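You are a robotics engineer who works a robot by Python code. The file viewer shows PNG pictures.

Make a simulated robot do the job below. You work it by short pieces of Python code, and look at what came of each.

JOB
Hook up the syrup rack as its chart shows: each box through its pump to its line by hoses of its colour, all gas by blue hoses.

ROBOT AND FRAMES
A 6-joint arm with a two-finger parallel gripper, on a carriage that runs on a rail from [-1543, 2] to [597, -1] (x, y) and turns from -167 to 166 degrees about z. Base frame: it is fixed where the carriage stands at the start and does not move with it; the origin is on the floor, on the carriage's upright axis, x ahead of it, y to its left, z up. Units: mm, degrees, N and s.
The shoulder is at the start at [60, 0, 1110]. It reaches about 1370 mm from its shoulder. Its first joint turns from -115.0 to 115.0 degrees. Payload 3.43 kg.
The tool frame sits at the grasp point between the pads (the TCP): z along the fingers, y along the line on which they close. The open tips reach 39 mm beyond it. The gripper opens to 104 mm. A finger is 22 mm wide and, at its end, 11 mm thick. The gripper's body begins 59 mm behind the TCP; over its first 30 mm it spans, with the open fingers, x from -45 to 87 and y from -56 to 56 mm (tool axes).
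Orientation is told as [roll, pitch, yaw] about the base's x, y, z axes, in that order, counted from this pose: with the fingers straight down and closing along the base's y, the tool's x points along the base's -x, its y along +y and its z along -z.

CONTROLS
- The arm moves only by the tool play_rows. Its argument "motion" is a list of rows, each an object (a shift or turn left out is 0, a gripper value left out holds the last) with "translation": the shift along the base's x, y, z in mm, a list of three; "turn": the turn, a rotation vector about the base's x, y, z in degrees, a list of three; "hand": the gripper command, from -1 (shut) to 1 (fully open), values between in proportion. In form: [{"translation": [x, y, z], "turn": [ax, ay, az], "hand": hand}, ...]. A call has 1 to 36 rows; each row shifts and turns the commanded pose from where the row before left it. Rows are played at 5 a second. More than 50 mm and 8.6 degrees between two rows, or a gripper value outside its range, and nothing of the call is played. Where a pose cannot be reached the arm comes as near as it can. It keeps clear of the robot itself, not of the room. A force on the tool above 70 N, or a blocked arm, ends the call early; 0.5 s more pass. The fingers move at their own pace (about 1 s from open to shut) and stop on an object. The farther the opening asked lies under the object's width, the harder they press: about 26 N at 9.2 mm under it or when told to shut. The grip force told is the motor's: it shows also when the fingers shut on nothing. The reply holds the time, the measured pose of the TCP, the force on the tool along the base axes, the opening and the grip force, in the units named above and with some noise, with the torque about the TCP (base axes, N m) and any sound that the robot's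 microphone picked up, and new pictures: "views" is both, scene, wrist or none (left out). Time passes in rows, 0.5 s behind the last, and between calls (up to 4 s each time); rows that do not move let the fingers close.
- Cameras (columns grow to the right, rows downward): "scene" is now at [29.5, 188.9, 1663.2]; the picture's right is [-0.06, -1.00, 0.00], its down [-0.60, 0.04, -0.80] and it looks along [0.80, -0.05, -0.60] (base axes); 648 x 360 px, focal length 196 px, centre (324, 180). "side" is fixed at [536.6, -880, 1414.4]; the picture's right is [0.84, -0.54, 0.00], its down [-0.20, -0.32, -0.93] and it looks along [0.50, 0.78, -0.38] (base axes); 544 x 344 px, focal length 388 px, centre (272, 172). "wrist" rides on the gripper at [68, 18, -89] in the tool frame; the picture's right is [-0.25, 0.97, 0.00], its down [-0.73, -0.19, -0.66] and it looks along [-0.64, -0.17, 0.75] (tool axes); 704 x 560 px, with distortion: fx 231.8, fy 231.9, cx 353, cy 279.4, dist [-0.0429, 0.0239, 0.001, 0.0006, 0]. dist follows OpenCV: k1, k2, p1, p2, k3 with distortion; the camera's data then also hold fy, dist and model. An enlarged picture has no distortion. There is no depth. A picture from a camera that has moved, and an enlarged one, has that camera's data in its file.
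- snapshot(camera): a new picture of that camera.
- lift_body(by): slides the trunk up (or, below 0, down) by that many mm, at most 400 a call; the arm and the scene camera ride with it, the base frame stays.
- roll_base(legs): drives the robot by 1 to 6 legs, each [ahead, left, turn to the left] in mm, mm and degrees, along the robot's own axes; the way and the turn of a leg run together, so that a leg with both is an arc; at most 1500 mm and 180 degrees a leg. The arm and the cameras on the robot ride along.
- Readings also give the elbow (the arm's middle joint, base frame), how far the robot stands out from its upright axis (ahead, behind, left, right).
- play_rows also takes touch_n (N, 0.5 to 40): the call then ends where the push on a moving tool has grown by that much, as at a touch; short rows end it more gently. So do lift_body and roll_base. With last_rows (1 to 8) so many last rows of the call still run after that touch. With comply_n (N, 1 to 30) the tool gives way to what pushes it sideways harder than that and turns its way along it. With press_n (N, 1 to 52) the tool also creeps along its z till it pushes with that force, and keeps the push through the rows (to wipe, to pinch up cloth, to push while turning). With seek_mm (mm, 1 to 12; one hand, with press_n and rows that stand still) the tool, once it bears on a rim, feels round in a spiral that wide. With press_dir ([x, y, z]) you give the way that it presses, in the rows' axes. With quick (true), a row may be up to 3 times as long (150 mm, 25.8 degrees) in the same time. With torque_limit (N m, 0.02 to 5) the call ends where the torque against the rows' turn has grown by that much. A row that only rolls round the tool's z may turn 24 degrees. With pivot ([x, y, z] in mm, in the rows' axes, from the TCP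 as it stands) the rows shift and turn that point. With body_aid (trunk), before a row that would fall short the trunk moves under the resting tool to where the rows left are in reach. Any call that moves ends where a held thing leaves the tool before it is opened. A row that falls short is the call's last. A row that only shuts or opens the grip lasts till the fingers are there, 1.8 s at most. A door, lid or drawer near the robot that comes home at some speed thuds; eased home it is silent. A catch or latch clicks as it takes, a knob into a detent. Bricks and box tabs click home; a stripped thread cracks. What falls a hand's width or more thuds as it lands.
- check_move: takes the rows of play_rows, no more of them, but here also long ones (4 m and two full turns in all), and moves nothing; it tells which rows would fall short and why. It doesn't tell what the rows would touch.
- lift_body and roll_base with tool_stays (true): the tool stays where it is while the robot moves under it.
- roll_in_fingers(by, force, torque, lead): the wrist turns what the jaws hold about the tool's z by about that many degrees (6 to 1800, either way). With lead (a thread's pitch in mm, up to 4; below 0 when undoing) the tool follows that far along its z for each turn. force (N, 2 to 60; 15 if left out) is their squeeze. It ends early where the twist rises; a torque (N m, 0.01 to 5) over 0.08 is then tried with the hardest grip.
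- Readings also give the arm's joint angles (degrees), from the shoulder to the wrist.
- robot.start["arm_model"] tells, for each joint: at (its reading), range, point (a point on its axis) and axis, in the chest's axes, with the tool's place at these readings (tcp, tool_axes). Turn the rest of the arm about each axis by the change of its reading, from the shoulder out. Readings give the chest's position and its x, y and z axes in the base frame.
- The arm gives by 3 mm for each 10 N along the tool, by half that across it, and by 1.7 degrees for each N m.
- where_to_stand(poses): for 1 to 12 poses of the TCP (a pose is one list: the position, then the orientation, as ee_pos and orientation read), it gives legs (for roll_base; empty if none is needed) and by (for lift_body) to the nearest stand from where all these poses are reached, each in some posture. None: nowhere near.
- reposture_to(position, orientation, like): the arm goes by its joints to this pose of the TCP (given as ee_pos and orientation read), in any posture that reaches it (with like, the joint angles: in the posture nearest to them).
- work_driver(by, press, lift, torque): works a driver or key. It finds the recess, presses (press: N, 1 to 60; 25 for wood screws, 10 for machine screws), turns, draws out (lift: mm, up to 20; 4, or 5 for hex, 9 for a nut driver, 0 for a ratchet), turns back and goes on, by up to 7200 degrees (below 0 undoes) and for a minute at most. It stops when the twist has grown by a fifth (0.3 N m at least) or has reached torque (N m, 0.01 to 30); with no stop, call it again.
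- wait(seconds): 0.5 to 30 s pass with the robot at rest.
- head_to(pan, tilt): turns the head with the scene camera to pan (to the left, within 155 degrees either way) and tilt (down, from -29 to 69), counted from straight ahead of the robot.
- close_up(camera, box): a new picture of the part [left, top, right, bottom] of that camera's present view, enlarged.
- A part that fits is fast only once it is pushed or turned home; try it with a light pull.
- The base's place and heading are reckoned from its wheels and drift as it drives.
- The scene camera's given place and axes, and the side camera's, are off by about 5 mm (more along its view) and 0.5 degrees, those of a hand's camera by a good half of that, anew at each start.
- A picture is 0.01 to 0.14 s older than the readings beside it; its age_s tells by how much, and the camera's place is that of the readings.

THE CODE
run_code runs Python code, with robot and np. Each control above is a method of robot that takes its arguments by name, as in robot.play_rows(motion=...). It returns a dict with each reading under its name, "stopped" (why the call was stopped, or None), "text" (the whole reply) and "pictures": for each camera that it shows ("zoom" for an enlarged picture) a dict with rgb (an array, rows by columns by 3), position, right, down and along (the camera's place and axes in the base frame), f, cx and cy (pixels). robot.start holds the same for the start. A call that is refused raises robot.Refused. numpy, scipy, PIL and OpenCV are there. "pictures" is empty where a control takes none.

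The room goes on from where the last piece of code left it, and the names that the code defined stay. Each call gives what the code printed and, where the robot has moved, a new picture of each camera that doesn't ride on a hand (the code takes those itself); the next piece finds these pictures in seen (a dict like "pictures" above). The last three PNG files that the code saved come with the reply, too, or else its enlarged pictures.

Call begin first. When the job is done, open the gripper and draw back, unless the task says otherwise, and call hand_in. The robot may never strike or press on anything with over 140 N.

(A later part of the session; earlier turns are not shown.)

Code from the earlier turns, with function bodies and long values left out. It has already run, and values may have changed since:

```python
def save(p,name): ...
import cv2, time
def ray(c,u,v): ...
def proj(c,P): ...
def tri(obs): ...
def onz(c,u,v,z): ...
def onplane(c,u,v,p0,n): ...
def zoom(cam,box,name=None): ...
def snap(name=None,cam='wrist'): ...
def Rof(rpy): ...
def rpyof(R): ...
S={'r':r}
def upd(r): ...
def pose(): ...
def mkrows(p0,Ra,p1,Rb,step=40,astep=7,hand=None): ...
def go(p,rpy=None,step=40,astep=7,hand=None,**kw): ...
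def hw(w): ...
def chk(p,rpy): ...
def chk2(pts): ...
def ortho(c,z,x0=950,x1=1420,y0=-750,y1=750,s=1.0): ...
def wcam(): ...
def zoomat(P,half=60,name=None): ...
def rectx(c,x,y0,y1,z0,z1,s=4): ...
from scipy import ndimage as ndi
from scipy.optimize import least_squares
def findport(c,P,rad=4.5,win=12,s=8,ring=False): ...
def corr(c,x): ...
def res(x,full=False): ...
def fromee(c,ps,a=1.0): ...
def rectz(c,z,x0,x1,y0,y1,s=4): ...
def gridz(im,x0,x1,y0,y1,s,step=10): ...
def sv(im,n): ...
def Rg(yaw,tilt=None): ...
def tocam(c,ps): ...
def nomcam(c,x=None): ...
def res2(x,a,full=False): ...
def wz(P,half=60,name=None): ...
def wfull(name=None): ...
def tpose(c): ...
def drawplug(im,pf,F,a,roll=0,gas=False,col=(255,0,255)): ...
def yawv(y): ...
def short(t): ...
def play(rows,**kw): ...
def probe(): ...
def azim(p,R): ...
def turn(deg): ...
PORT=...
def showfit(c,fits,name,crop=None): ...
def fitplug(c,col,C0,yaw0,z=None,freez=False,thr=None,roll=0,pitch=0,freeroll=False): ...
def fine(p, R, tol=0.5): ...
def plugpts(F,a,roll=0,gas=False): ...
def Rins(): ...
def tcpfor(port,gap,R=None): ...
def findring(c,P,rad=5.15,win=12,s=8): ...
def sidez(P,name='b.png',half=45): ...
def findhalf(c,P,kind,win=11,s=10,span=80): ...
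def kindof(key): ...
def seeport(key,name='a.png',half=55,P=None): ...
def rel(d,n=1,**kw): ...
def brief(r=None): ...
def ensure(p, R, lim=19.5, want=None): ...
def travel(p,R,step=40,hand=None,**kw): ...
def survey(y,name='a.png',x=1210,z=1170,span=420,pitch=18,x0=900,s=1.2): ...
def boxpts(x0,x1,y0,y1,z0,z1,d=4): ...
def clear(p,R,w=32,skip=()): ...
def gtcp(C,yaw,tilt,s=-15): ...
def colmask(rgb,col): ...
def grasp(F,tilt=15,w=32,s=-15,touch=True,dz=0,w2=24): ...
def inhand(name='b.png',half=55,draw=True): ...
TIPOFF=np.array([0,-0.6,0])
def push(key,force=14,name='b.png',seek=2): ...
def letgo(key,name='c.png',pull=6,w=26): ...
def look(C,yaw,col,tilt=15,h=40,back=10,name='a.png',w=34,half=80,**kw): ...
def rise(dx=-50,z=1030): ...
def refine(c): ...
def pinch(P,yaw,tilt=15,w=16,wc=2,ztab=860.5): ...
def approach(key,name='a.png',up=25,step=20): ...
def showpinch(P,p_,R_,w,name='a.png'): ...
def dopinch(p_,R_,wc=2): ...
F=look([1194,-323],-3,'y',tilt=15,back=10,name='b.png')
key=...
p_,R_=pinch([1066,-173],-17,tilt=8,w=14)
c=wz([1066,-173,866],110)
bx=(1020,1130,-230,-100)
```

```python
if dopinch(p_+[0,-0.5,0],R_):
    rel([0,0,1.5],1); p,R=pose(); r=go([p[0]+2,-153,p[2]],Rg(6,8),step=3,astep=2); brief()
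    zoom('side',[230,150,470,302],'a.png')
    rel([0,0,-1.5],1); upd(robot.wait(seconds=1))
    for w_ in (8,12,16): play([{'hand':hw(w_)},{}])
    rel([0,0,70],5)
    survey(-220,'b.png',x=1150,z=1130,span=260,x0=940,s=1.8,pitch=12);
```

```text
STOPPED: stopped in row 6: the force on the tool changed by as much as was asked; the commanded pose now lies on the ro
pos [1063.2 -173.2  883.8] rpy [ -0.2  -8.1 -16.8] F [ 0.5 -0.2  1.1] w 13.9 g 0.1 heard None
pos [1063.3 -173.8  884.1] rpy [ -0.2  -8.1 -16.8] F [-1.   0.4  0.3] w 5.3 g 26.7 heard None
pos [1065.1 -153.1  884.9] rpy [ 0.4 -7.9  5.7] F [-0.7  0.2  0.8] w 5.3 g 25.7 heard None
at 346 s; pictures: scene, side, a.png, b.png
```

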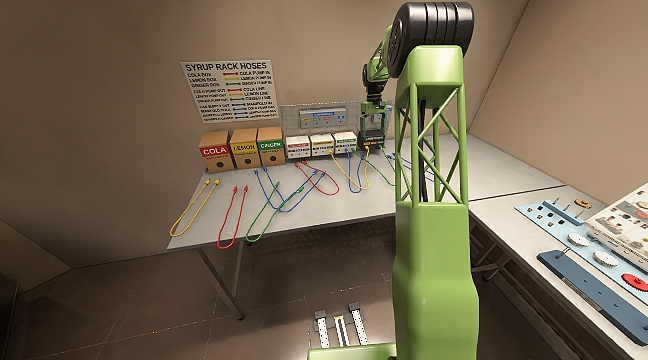

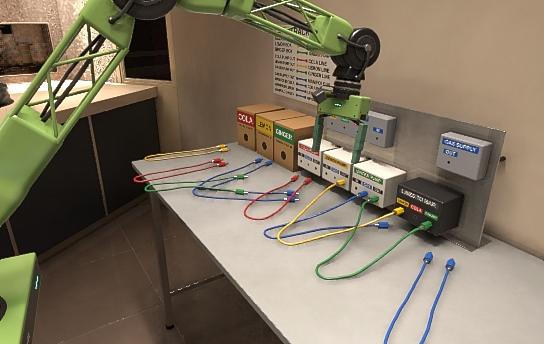

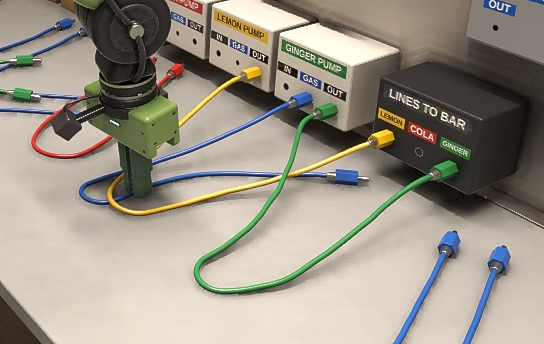

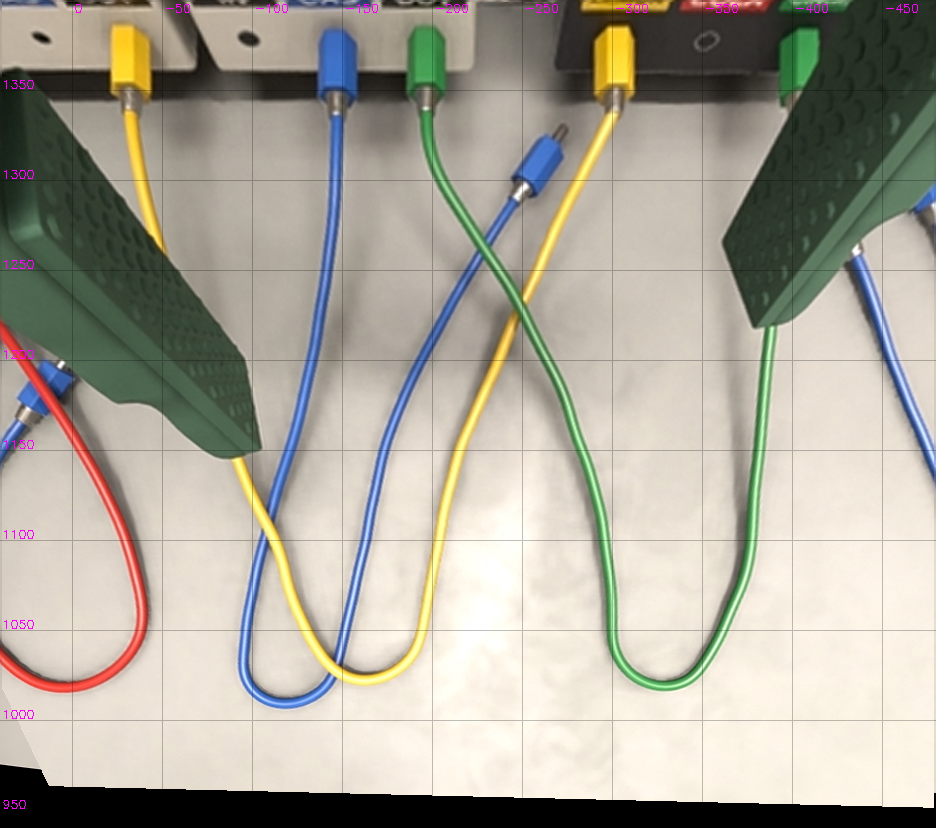

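```python
p_,R_=pinch([1190,-187],-24,tilt=10,w=20)
showpinch([1190,-187],p_,R_,20)
if dopinch(p_,R_):
    rel([0,0,1.5],1); p,R=pose(); r=go([1140,-163,p[2]],Rg(-10,10),step=6,astep=3); r=go([1072,-155,p[2]],Rg(-8,10),step=6,astep=3); brief()
    rel([0,0,-1.5],1); upd(robot.wait(seconds=1))
    for w_ in (8,12,16): play([{'hand':hw(w_)},{}])
    rel([0,0,70],5)
    survey(-100,'b.png',x=1150,z=1150,span=320,x0=900,s=1.6,pitch=14);
```

```text
clear (65.2, 'ginGAS')
STOPPED: stopped in row 7: the force on the tool changed by as much as was asked; the commanded pose now lies on the ro
pos [1185.1 -183.7  885.8] rpy [ -0.2 -10.  -23.8] F [ 0.2 -0.4  0. ] w 19.6 g 0.1 heard None
pos [1185.1 -183.7  885.7] rpy [ -0.2 -10.  -23.8] F [-0.1  0.  -0.4] w 4.6 g 26.3 heard None
pos [1073.6 -157.5  887.2] rpy [ 0.1 -9.7 -7.5] F [ 0.3 -1.   0.3] w 5.1 g 25.8 heard None
at 366 s; pictures: scene, side, a.png, b.png
```

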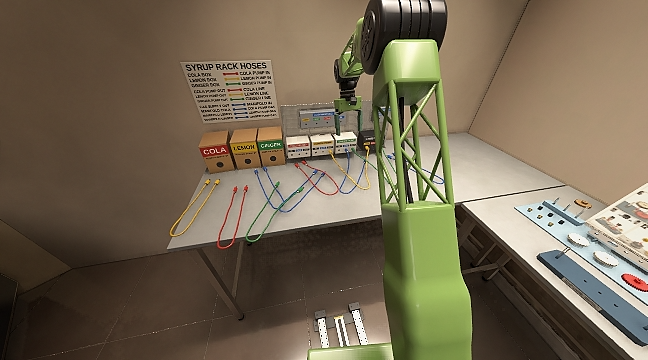

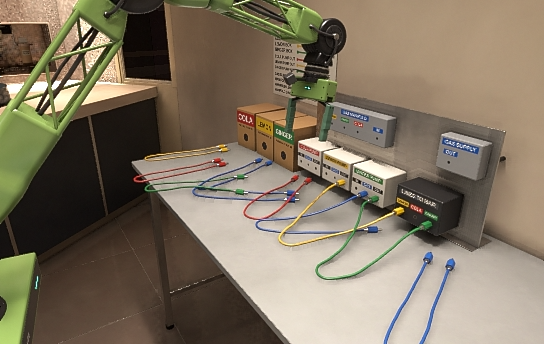

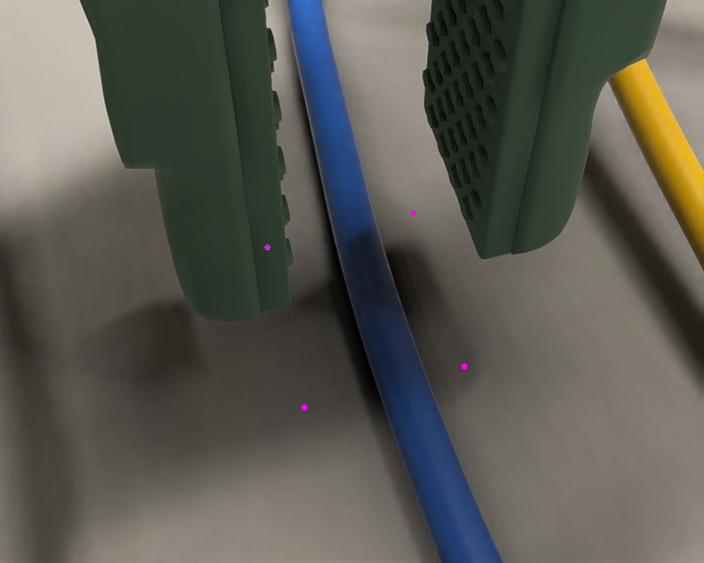

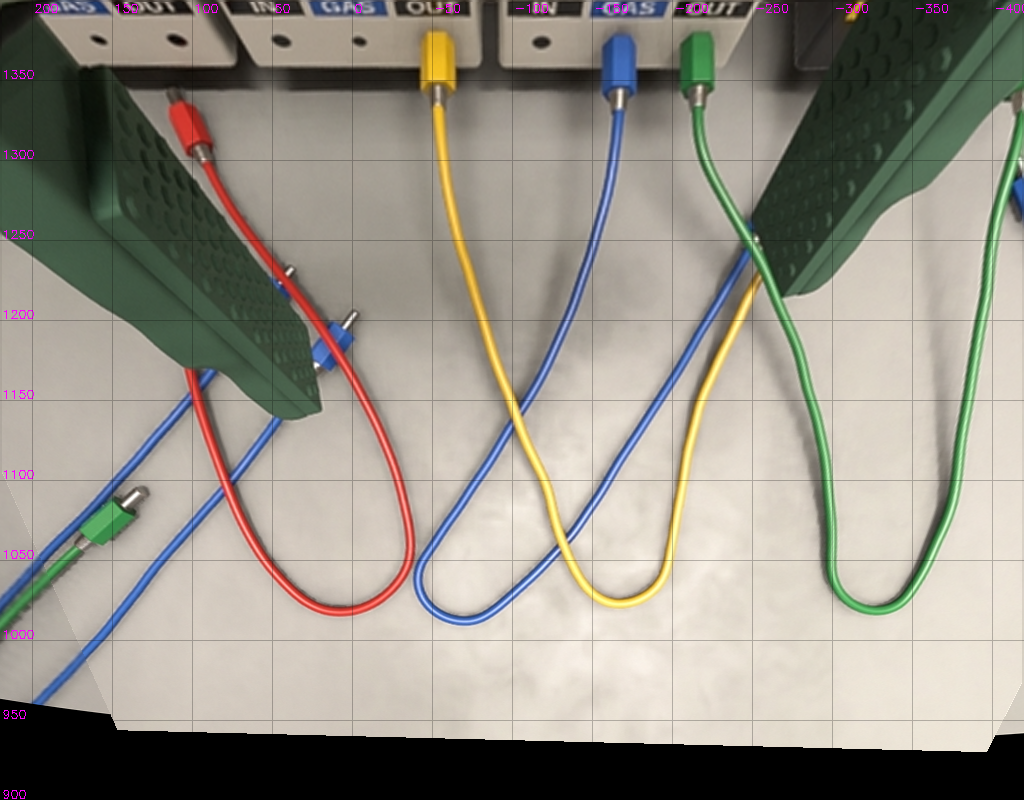

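```python
p_,R_=pinch([1178,-204],-33,tilt=10,w=16)
c=wz([1178,-204,866],110); bx=(1140,1290,-290,-150); sv(gridz(rectz(c,865,*bx,4),*bx,4,10),'a.png')
showpinch([1178,-204],p_,R_,16,'b.png')
```

```text
clear (71.4, 'ginGAS')
at 369 s; pictures: scene, side, a.png, b.png
```

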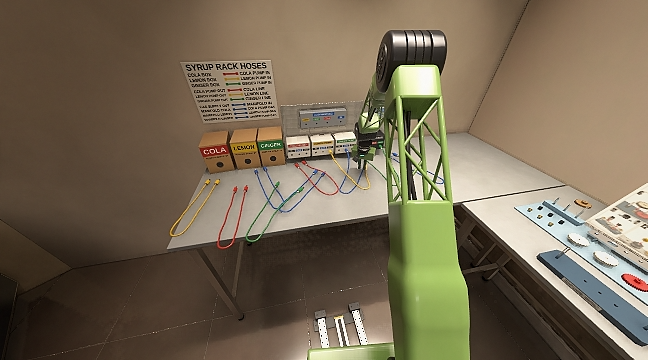

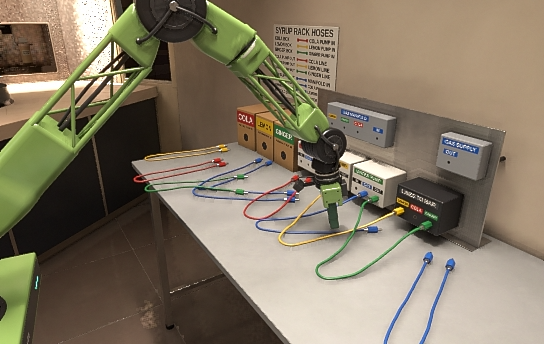

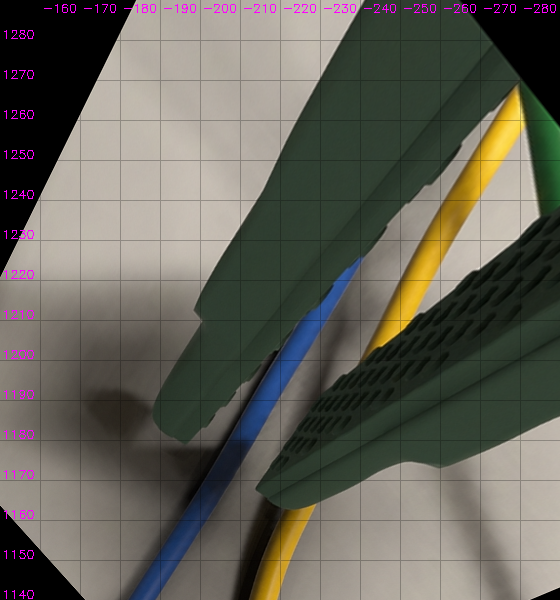

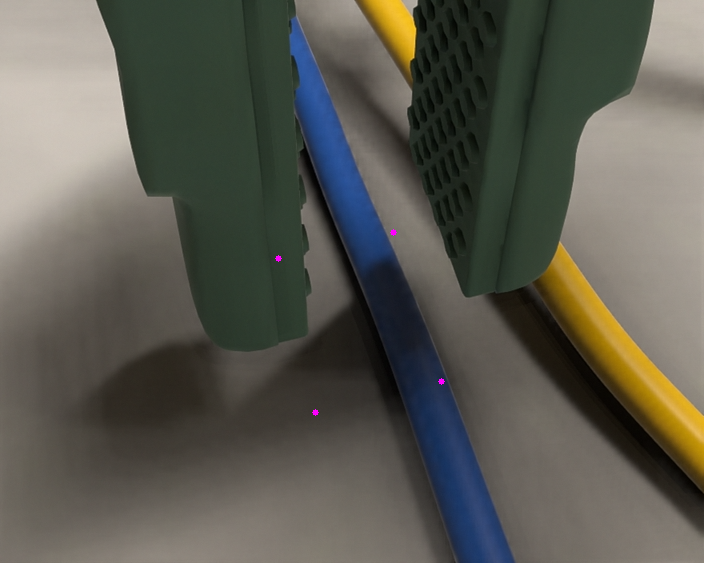

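```python
play([{'hand':hw(13)}]); rel([-1,-2,0])
if dopinch(p_+[-1,-2,0],R_):
    rel([0,0,1.5],1); p,R=pose(); r=go([1130,-170,p[2]],Rg(-18,10),step=6,astep=3); r=go([1078,-160,p[2]],Rg(-12,10),step=6,astep=3); brief()
    r=go([1078,-160,p[2]+65],Rg(-15,20),step=10); zoom('side',[230,150,470,302],'a.png')
    r=go([1075,-252,p[2]+65],Rg(-57,20),step=8,astep=4); r=go([1075,-252,p[2]+7],Rg(-57,10),step=6,astep=3); brief(); upd(robot.wait(seconds=1))
    for w_ in (8,12,18): play([{'hand':hw(w_)},{}])
    rel([0,0,70],5)
    survey(-190,'b.png',x=1150,z=1150,span=300,x0=920,s=1.5,pitch=14);
```

```text
STOPPED: stopped in row 6: the force on the tool changed by as much as was asked; the commanded pose now lies on the ro
pos [1172.1 -205.1  886.5] rpy [ -0.1 -10.1 -33.1] F [-0.3  0.2  1.2] w 12.8 g 0.1 heard None
pos [1172.3 -205.2  886.2] rpy [ -0.1 -10.1 -33.1] F [ 0.2 -0.1  0.4] w 5.0 g 25.4 heard None
pos [1079.  -161.2  888.8] rpy [  0.3  -9.7 -11.6] F [ 1.  -0.3  0.6] w 5.0 g 25.5 heard None
pos [1074.9 -250.7  895.7] rpy [  0. -10. -57.] F [-0.4  0.1  0.4] w 5.0 g 25.8 heard None
at 395 s; pictures: scene, side, a.png, b.png
```

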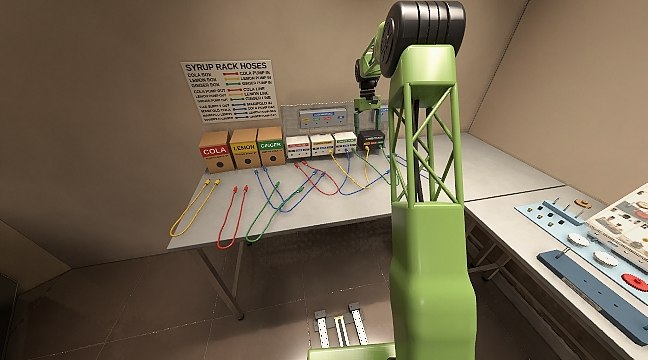

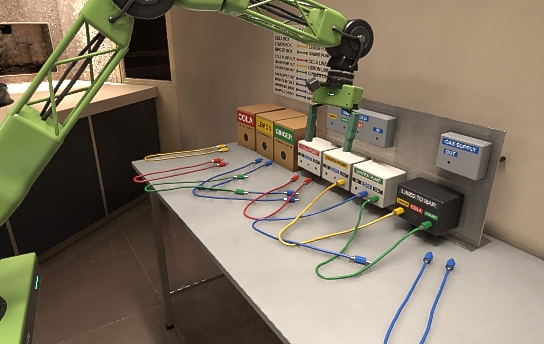

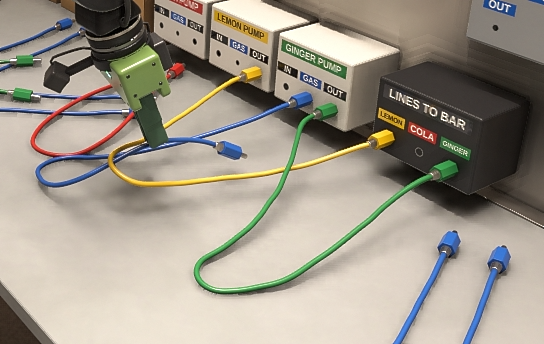

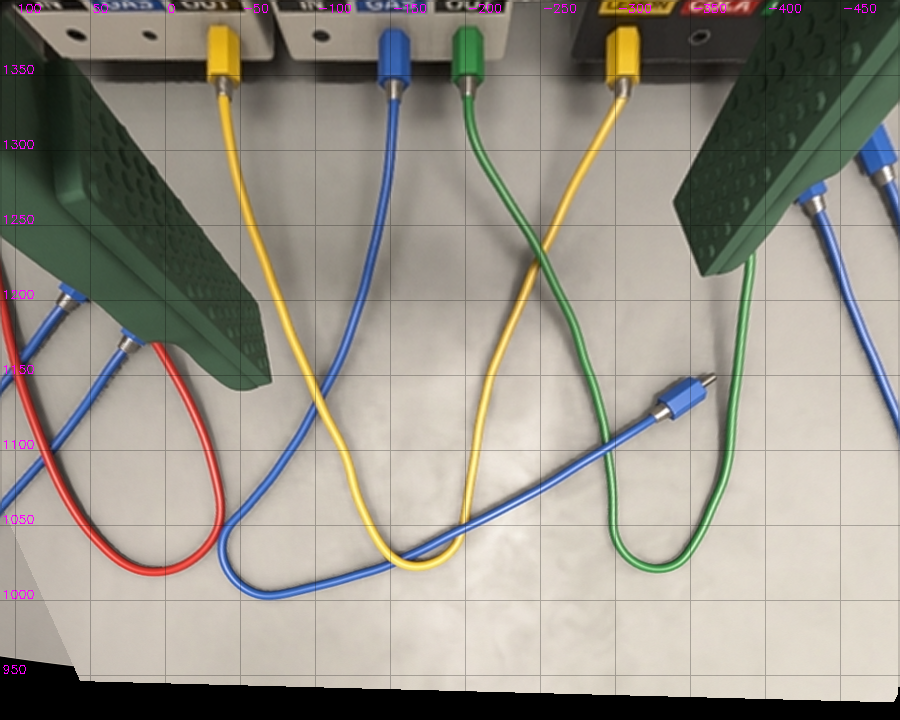

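```python
F=look([1317,99],27,'r',tilt=35,back=25,name='b.png')
if F['ok']: print([(t,clear(*gtcp(F['C'],F['yaw'],t))) for t in (30,33,35,38)])
```

```text
plug [1318.18   98.18  868.5 ] yaw 24.4 pitch -0.0 roll -0.0 err 0.14 True
[(30, (-2.0, 'pumps')), (33, (2.6, 'pumps')), (35, (5.6, 'pumps')), (38, (10.1, 'pumps'))]
at 399 s; pictures: scene, side, b.png
```

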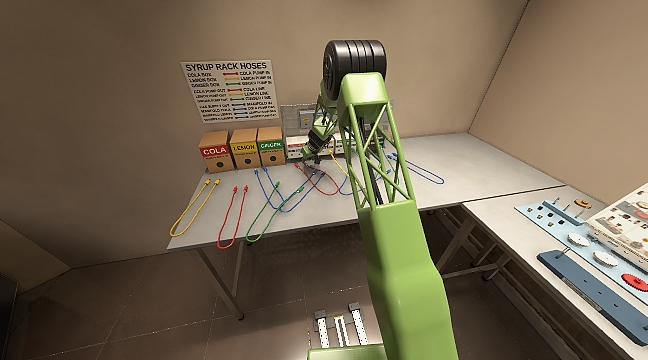

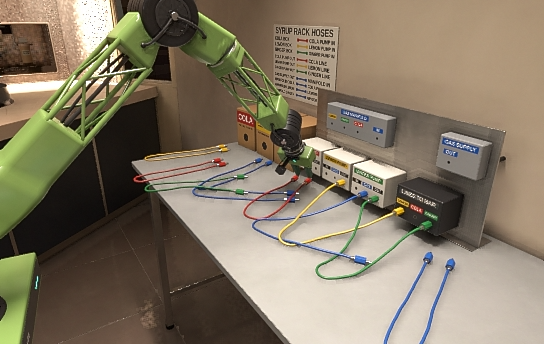

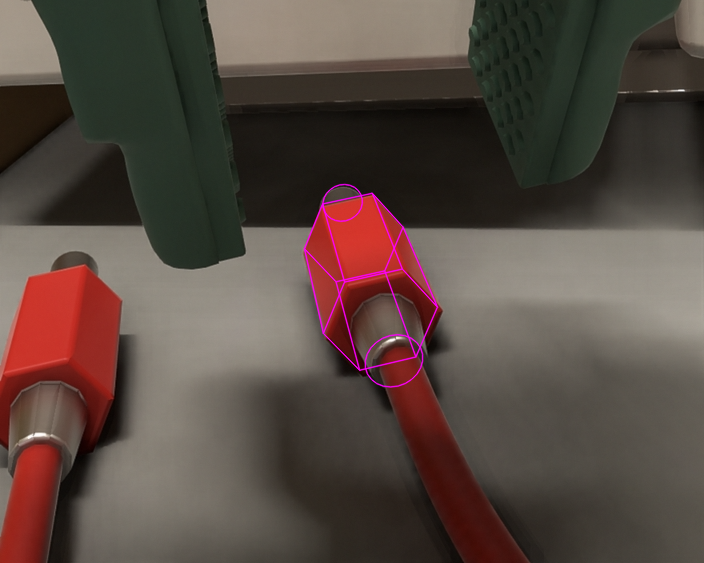

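```python
if grasp(F,tilt=34,w=30):
    rel([-18,-8,10],3); rel([-30,-10,40],3); ch=inhand('b.png')
    r=travel([1235,40,1060],Rins(),step=15); brief()
    r=travel([1225,-150,1060],Rins(),step=15); brief()
    r=travel([1235,-330,1000],Rins(),step=15); brief()
    key='colaLINE'; approach(key)
    zoom('side',[200,140,470,311],'c.png')
```

```text
clear (4.1, 'pumps')
STOPPED: stopped in row 6: the force on the tool changed by as much as was asked; the commanded pose now lies on the ro
touch z 886.2 exp 885.8 [-0.2, 0.2, 0.4]
pos [1305.3   91.8  886.2] rpy [  0.1 -34.   24.4] F [ 0.1 -0.3 -1. ] w 18.4 g 26.0 heard None
front in tool [-12.79   0.    29.98] [-0.83  0.    0.56]
pos [1234.4   40.3 1061.2] rpy [  0.1 -33.8   0.1] F [0.1 0.3 0.1] w 18.4 g 25.5 heard None
pos [1227.1 -149.3 1058.3] rpy [ -0.5 -34.1   0.4] F [-0.2 -0.2 -1.3] w 18.4 g 26.2 heard None
pos [1233.6 -331.1 1000.8] rpy [ -0.1 -34.1   0. ] F [ 0.2  0.8 -0.2] w 18.4 g 25.5 heard None
pos [1279.4 -329.3  938.8] rpy [ -0.2 -34.    0.3] F [-1.3 -0.1  0.4] w 18.4 g 25.1 heard None
held plug height correction -0.70 [-0.6 -0.8 -0.2 -0.7 -0.7]
port [1338.  -331.3  918.8] q 81.4 tip [1320.87 -329.84  919.85] port-tip [17.13 -1.46 -1.05] axis [1. 0. 0.]
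at 420 s; pictures: scene, side, b.png, a.png, c.png
```

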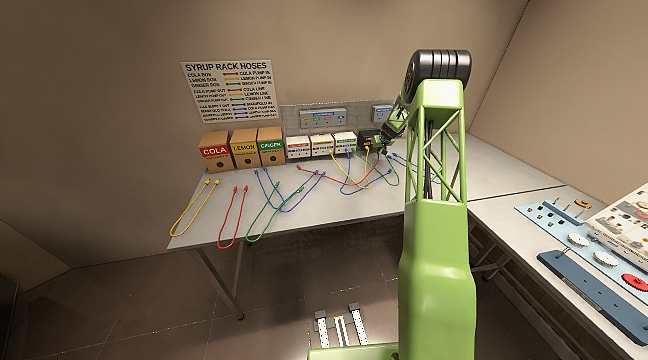

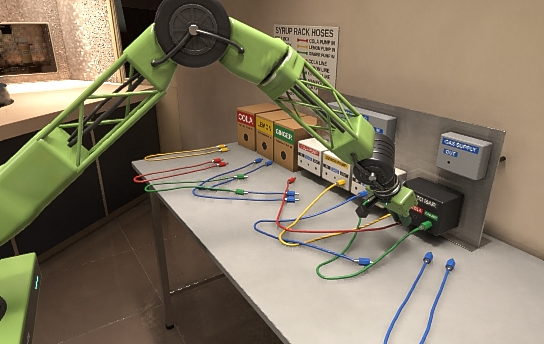

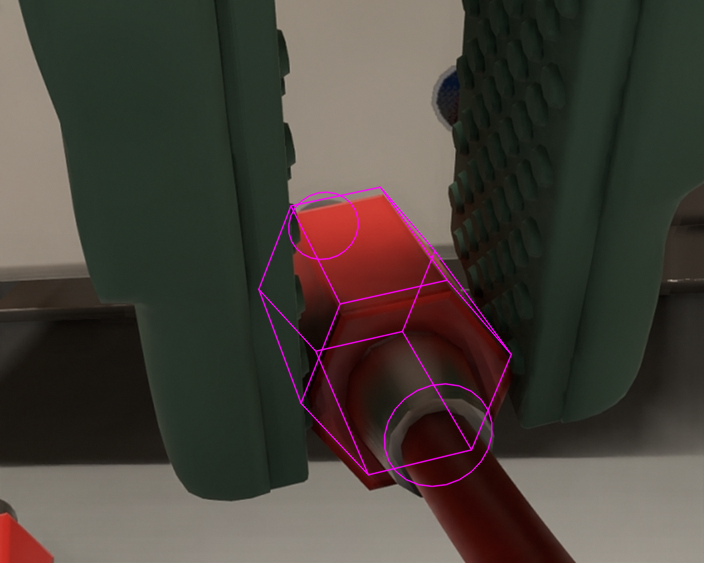

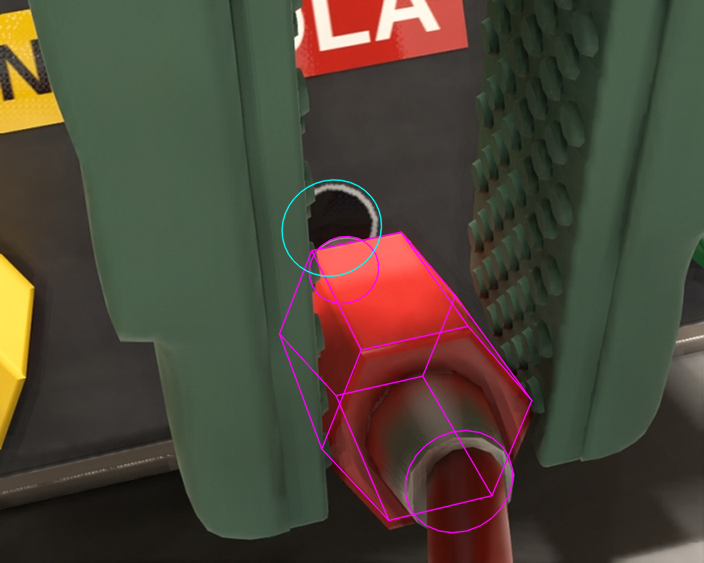

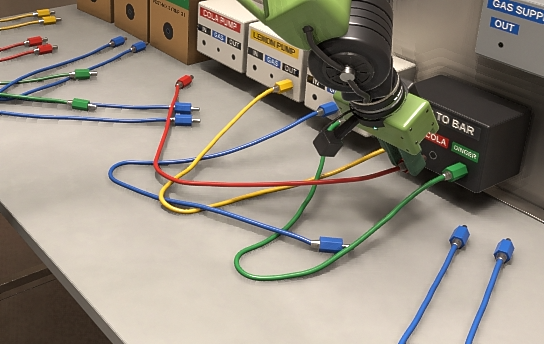

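```python
def push(key,force=14,name=None,seek=2,second=True):
    d=S['d']; Q=S['Q']; assert abs(d[1])<9 and abs(d[2])<6
    if second:
        rel([d[0]-10,d[1],d[2]],3); upd(robot.wait(seconds=0.5))
        Q,tip=seeport(key,name,P=S['Q']); d=Q-tip-TIPOFF
        if np.hypot(d[1],d[2])>2.8: print('second look disagrees'); sv(S['c']['rgb'][::-1,::-1].copy(),'b.png'); return False
        d[1:]*=0.8
    rel([d[0]-4,d[1],d[2]],3); p0=pose()[0]
    r=rel([20,0,0],20,touch_n=4); print('to touch %.1f (face expected at 4)'%(r['ee_pos'][0]-p0[0]),r['wrist_force'],r.get('heard'))
    h=r.get('heard')
    r=upd(robot.play_rows(motion=[{}]*10,press_n=force,press_dir=[1,0,0],seek_mm=seek)); brief(); print(r['stopped'][:70],'| total in',pose()[0]-p0-[4,0,0])
    PORT[key]=[PORT[key][0],Q[1],Q[2]]
    return 'snap' in str(h)+str(r.get('heard'))
def play(rows,**kw):
    for i in range(0,len(rows),36):
        r=upd(robot.play_rows(motion=rows[i:i+36],**kw))
        if 'out of reach' in r['text']:
            t=r['text']; j=t.find('out of reach'); print('SHORT:',t[j:j+220].split('\n')[0]); raise RuntimeError('short')
        if r.get('heard') and r['heard']!='snap': print('HEARD',r['heard'])
        if r['stopped']: 
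            if 'as much as was asked' in r['stopped']: break
            print('STOPPED:',r['stopped'][:200]); raise RuntimeError('stopped')
    return r
if push(key,second=False) and letgo(key):
    rise(-40,1060)
    survey(130,'a.png',x=1130,z=1190,span=420,x0=830,s=1.25,pitch=22);
```

```text
to touch 4.8 (face expected at 4) [-0.2, 0.3, -0.8] None
pos [1306.9 -330.3  938.1] rpy [ -0.6 -33.6   0.3] F [ 1.8 -1.5  2.8] w 18.4 g 25.5 heard None
stopped in row 10: it sank and bears again, or is held from two sides; | total in [9.9 0.2 1.2]
at 426 s; pictures: scene, side
```

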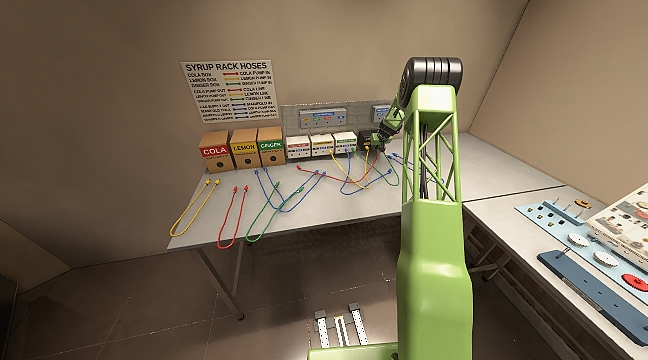

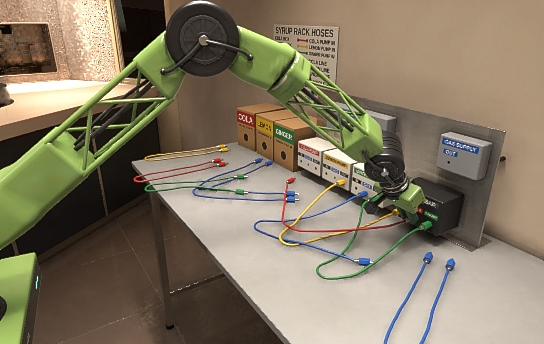

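```python
inhand('a.png'); p0=pose()[0]
r=rel([7,0,0],14,touch_n=20); brief(); print(r['stopped'],pose()[0]-p0)
inhand('b.png');
```

```text
pos [1310.1 -331.4  939.9] rpy [ -0.5 -32.9   0.3] F [-15.   -0.1   2.6] w 18.4 g 25.7 heard snap
None [ 3.2 -1.1  1.8]
at 430 s; pictures: scene, side, a.png, b.png
```

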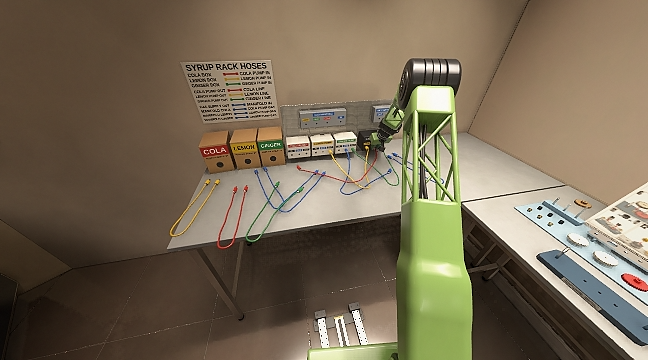

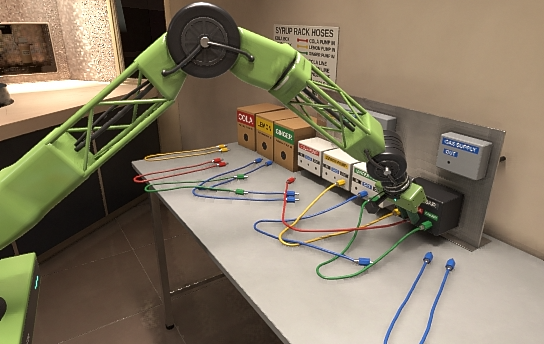

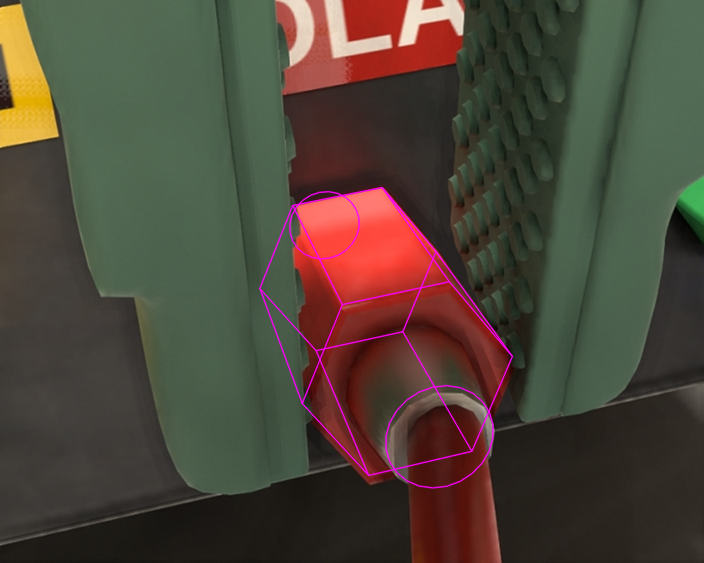

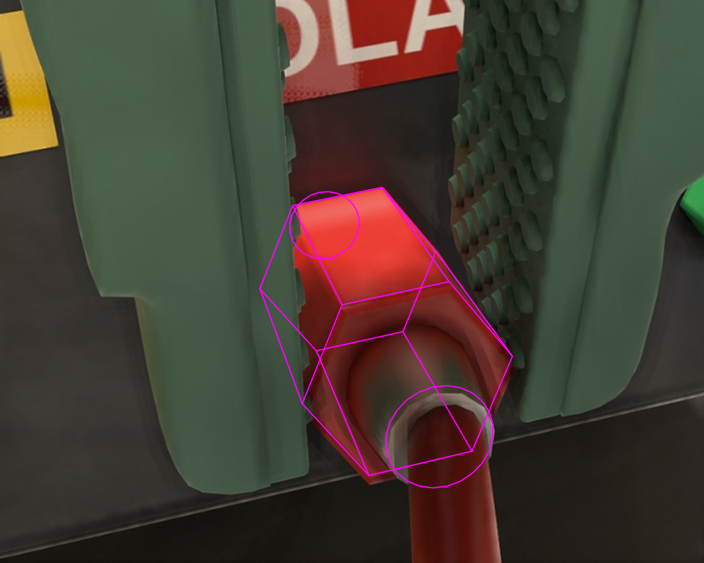

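```python
def unload():
    for i in range(6):
        r=upd(robot.wait(seconds=0.5)); f=r['wrist_force'][0]
        if f>-3: break
        rel([max(f*0.2,-3),0,0],2)
def push(key,force=15,name=None,seek=2,second=True):
    d=S['d']; Q=S['Q']; assert abs(d[1])<9 and abs(d[2])<6
    if second:
        rel([d[0]-10,d[1],d[2]],3); upd(robot.wait(seconds=0.5))
        Q,tip=seeport(key,name,P=S['Q']); d=Q-tip-TIPOFF
        if np.hypot(d[1],d[2])>2.8: print('second look disagrees'); sv(S['c']['rgb'][::-1,::-1].copy(),'b.png'); return False
        d[1:]*=0.8
    rel([d[0]-4,d[1],d[2]],3); p0=pose()[0]
    r=rel([20,0,0],20,touch_n=4); print('to touch %.1f (face expected at 4)'%(r['ee_pos'][0]-p0[0]),r['wrist_force'],r.get('heard'))
    h=str(r.get('heard'))
    if 'snap' not in h:
        r=upd(robot.play_rows(motion=[{}]*10,press_n=force,press_dir=[1,0,0],seek_mm=seek)); brief(); print(str(r['stopped'])[:70],'| total in',pose()[0]-p0-[4,0,0]); h+=str(r.get('heard'))
    if 'snap' not in h and pose()[0][0]-p0[0]>10:
        r=rel([8,0,0],16,touch_n=18); brief(); h+=str(r.get('heard'))
    unload()
    PORT[key]=[PORT[key][0],Q[1],Q[2]]
    return 'snap' in h
unload(); brief()
if letgo(key):
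    rise(-40,1060)
    survey(130,'a.png',x=1130,z=1190,span=420,x0=830,s=1.25,pitch=22);
```

```text
pos [1310.1 -331.4  939.6] rpy [ -0.5 -33.3   0.3] F [-1.7 -0.1  3. ] w 18.4 g 25.9 heard None
pulled [-0.2  0.1 -0.2] held None
['ginGAS', 'ginLINE', 'lemOUT', 'ginOUT', 'lemLINE', 'colaLINE']
at 440 s; pictures: scene, side, c.png, a.png
```

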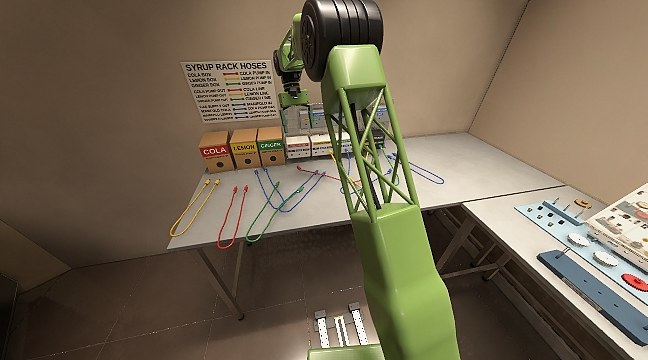

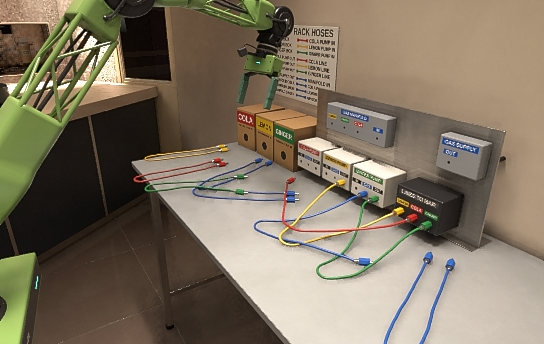

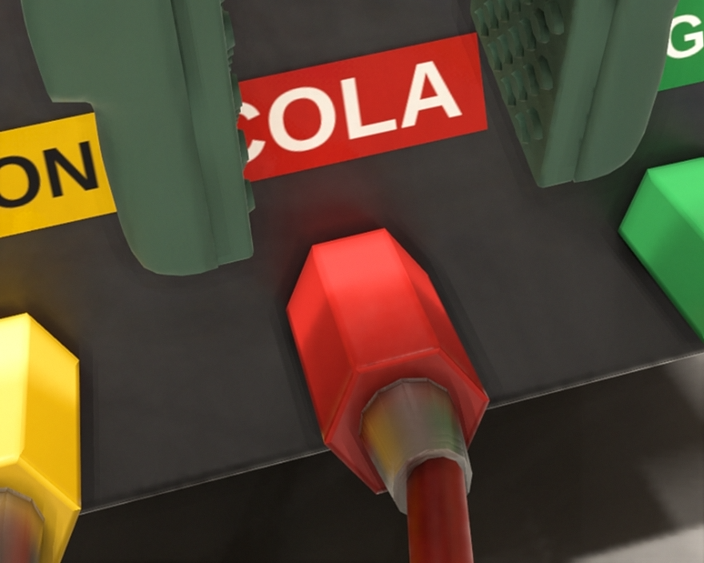

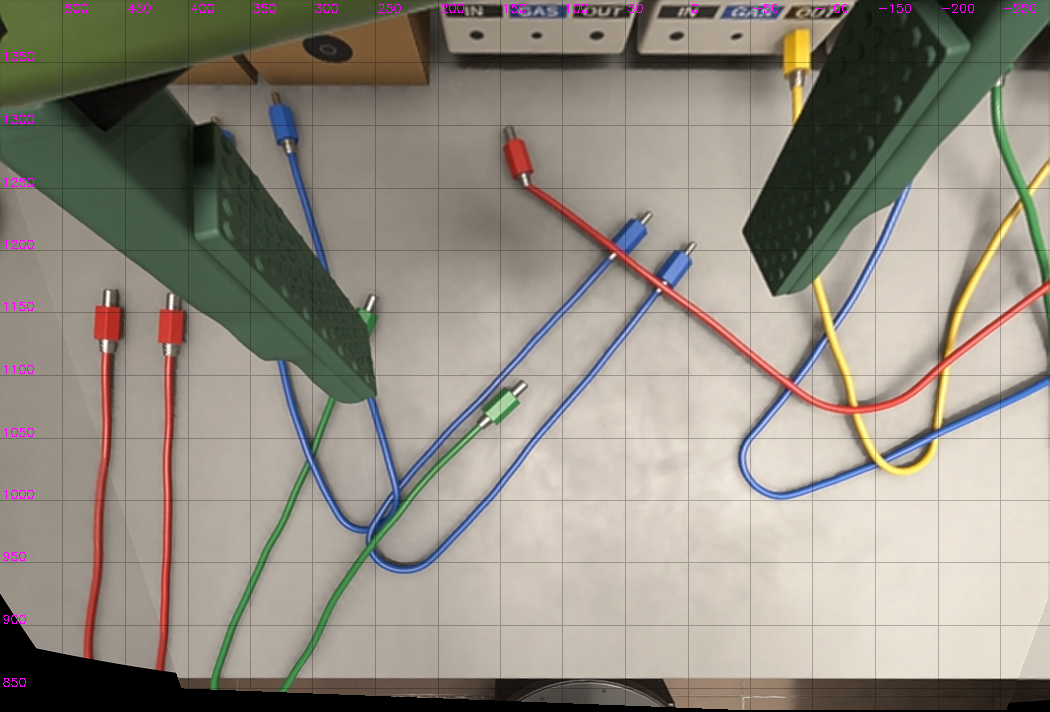

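```python
F=look([1273,137],15,'r',tilt=15,back=10,name='b.png')
if F['ok'] and grasp(F,tilt=15,w=32):
    rel([-5,0,70],6)
    key='colaOUT'; approach(key,up=20,step=12)
    if abs(S['d'][1])<5 and abs(S['d'][2])<3.5 and push(key) and letgo(key):
        rise(-40,1040)
```

```text
plug [1270.13  135.78  868.5 ] yaw 17.2 pitch 0.0 roll -0.0 err 0.09 True
clear (29.8, 'pumps')
touch z 887.5 exp 886.3 [0.5, -0.2, 0.4]
pos [1263.1  134.9  887.5] rpy [ -0.1 -14.9  17.2] F [0.2 0.  0.4] w 18.3 g 25.5 heard None
front in tool [-14.42   0.    23.5 ] [-0.97  0.    0.26]
pos [1289.3   85.2  937.2] rpy [ -0.3 -14.9  -0.1] F [0.7 0.5 0.3] w 18.3 g 26.2 heard None
held plug height correction 0.75 [0.8 0.8 0.8 0.8 0.8]
port [1338.    81.2  919.7] q 88.7 tip [1323.12   85.77  919.28] port-tip [14.88 -4.57  0.42] axis [ 1. -0.  0.]
port [1338.    81.7  919.3] q 70.3 tip [1326.25   83.26  919.61] port-tip [11.75 -1.56 -0.31] axis [ 1. -0.  0.]
to touch 9.1 (face expected at 4) [-1.4, -0.1, -0.3] None
pos [1317.5   82.5  939. ] rpy [ -0.7 -12.5  -0.2] F [-0.4  0.3  1.7] w 18.3 g 26.3 heard snap
stopped in row 10: it sank and bears again, or is held from two sides; | total in [14.6  2.2  1.3]
pulled [-0.1  0.  -0.1] held None
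['ginGAS', 'ginLINE', 'lemOUT', 'ginOUT', 'lemLINE', 'colaLINE', 'colaOUT']
at 471 s; pictures: scene, side, b.png, a.png, c.png
```

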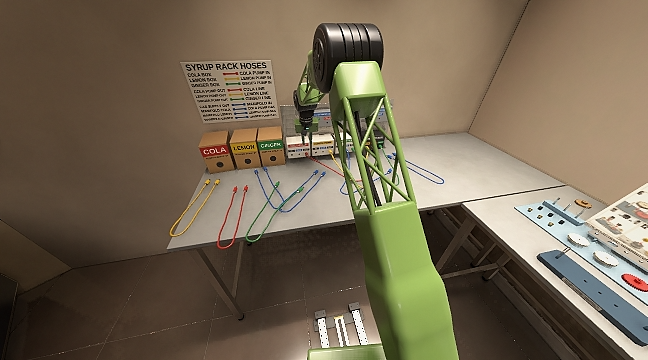

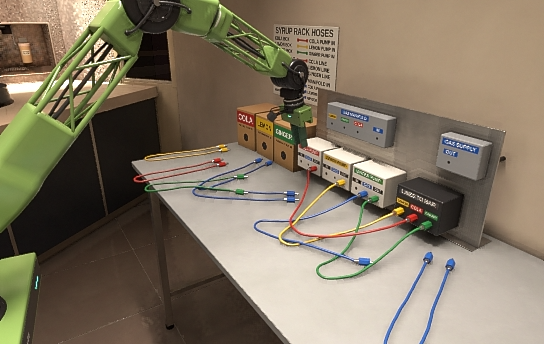

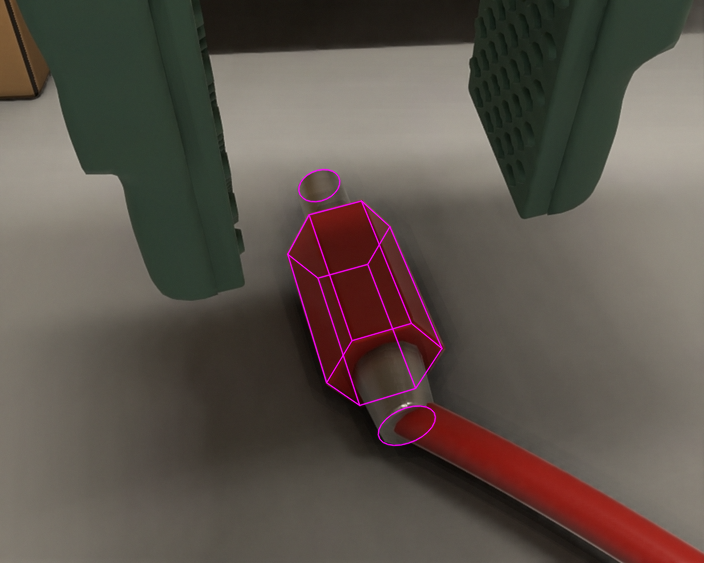

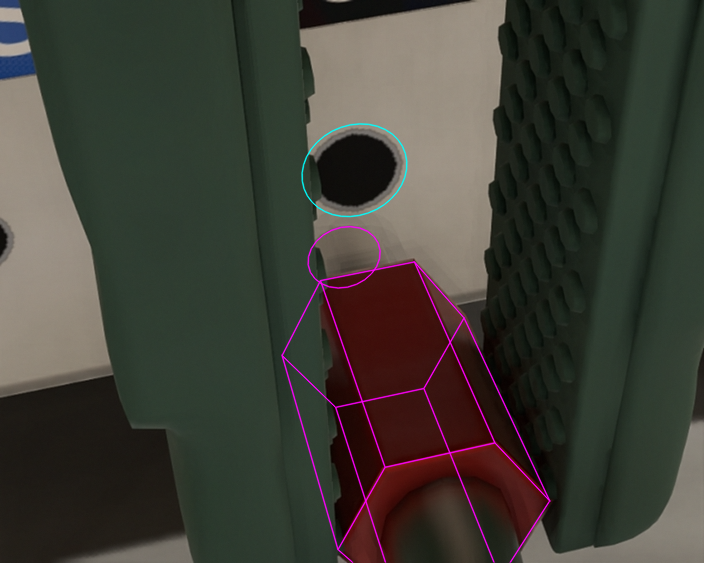

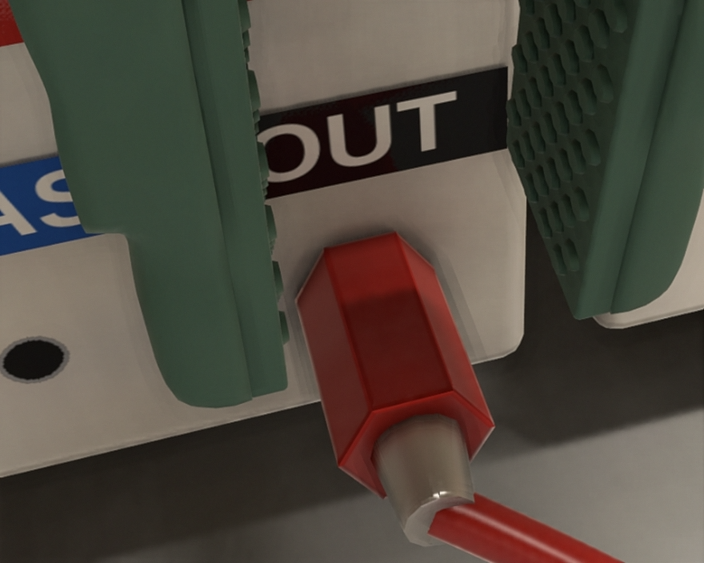

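```python
travel([1200,150,1060],Rg(0,15),hand=1); turn(22); print(azim(*pose()))
BV={}
for key_,y in (('ginbox',271),('lembox',414),('colabox',556)):
    BV[key_]=[]
    for p,R in (([1230,y+10,1040],Rg(0,15)),([1235,y-45,965],Rg(22,30))):
        if key_=='ginbox' and False: continue
        travel(p,R); upd(robot.wait(seconds=0.5)); BV[key_].append(wz([1336,y,912],60))
    travel([1210,y,1060],Rg(0,15))
sv(np.vstack([np.hstack([rectx(c,1336,y-25,y+25,885,935,6) for c in BV[k]]) for k,y in (('ginbox',271),('lembox',414),('colabox',556))]),'a.png')
```

```text
turned [268.5, 1.7, 13.9] 4.6 None
-4.675558947040171
at 490 s; pictures: scene, side, a.png
```

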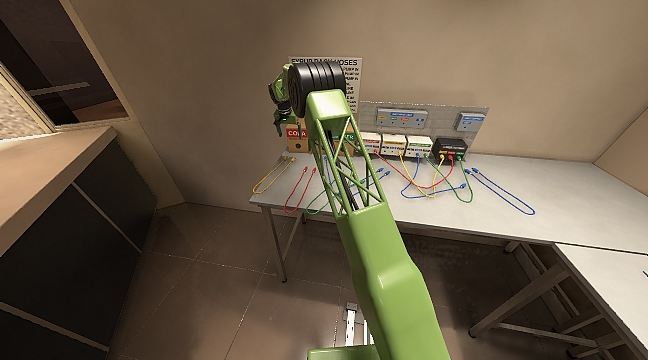

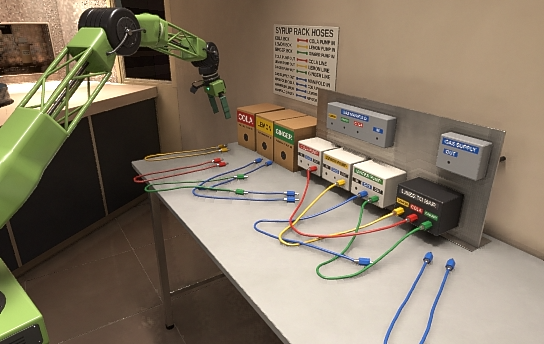

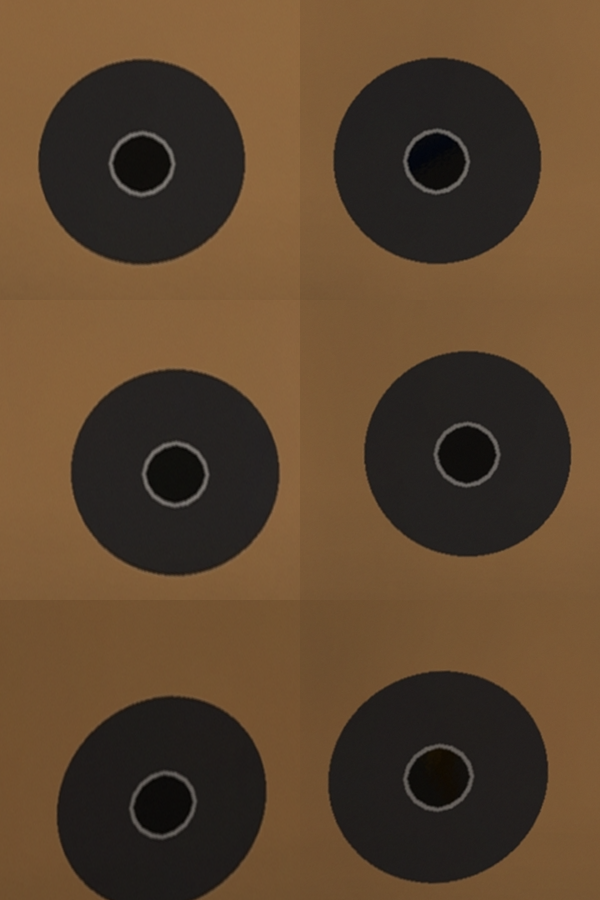

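```python
def discpts(c,P):
    f=c['rgb'].astype(np.float32); m=ndi.gaussian_filter(f[...,0]-f[...,2],0.8); thr=0.5*np.median(m)+2
    lab,n=ndi.label(m<thr); u,v=proj(c,np.array(P)+[0,0,-10]); mm=ndi.binary_fill_holes(lab==lab[int(v),int(u)])
    cs,_=cv2.findContours(mm.astype(np.uint8),cv2.RETR_EXTERNAL,cv2.CHAIN_APPROX_NONE); return max(cs,key=len)[::4,0].astype(float)
PYAW={}
for k,y in (('ginbox',272),('lembox',410),('colabox',554)):
    rays=[[ray(c,*q) for q in discpts(c,[1336,y,907])] for c in BV[k]]
    def f(x):
        n=yawv(x[3]); out=[]
        for i,rs in enumerate(rays):
            O=np.array([r_[0] for r_ in rs]); D=np.array([r_[1] for r_ in rs]); t=((x[:3]-O)@n)/(D@n); X=O+D*t[:,None]
            cen=x[:3]+(1 if i else -1)*np.array([0,x[5],x[6]]); out+=list(np.linalg.norm(X-cen,axis=1)-x[4])
        return np.r_[out,x[5]*0.6,x[6]*0.6]
    s_=least_squares(f,[1336,y,907,0,17,0,0]); print(k,s_.x,f(s_.x).std())
    obs=[]
    for c in BV[k]:
        Q,uv,q=findring(c,s_.x[:3]); obs.append((c,*uv))
    P,e=tri(obs); print('   ring',P,e); PORT[k]=list(P); PYAW[k]=s_.x[3]
survey(430,'a.png',x=1200,z=1230,span=330,x0=880,s=1.4,pitch=18);
```

```text
ginbox [1335.84  272.8   908.32    0.49   17.01    0.32    0.05] 0.1293192764288053
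   ring [1334.62  272.72  908.97] [0.22 0.22]
lembox [1331.29  410.14  911.49   -0.08   16.67   -0.47    0.27] 0.08738107170136789
   ring [1331.51  410.21  911.13] [0.46 0.46]
colabox [1328.14  555.22  909.53    6.06   16.9     0.06   -0.01] 0.07586374846764758
   ring [1327.76  555.17  909.64] [0.05 0.05]
SHORT: out of reach, approached as far as the arm can: row 6 (row 6: joint 5 at its end (1 is at the shoulder); short by 9.0 mm and 2.0 degrees)
Traceback (most recent call last):
  File "code28", line 22, in survey
    travel([x,y,z],Rof([0,pitch,14]),hand=1); upd(robot.wait(seconds=0.5))
    ~~~~~~^^^^^^^^^^^^^^^^^^^^^^^^^^^^^^^^^^
  File "code28", line 14, in travel
    if ensure(p,R): return go(p,R,step=step,hand=hand,**kw)
                           ~~^^^^^^^^^^^^^^^^^^^^^^^^^^^^^^
  File "code5", line 29, in go
    return play(mkrows(p0,Ra,p,Rb,step,astep,hand),**kw)
  File "code56", line 19, in play
    t=r['text']; j=t.find('out of reach'); print('SHORT:',t[j:j+220].split('\n')[0]); raise RuntimeError('short')
                                                                                      ^^^^^^^^^^^^^^^^^^^^^^^^^^^
RuntimeError: short
at 492 s; pictures: scene, side
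```

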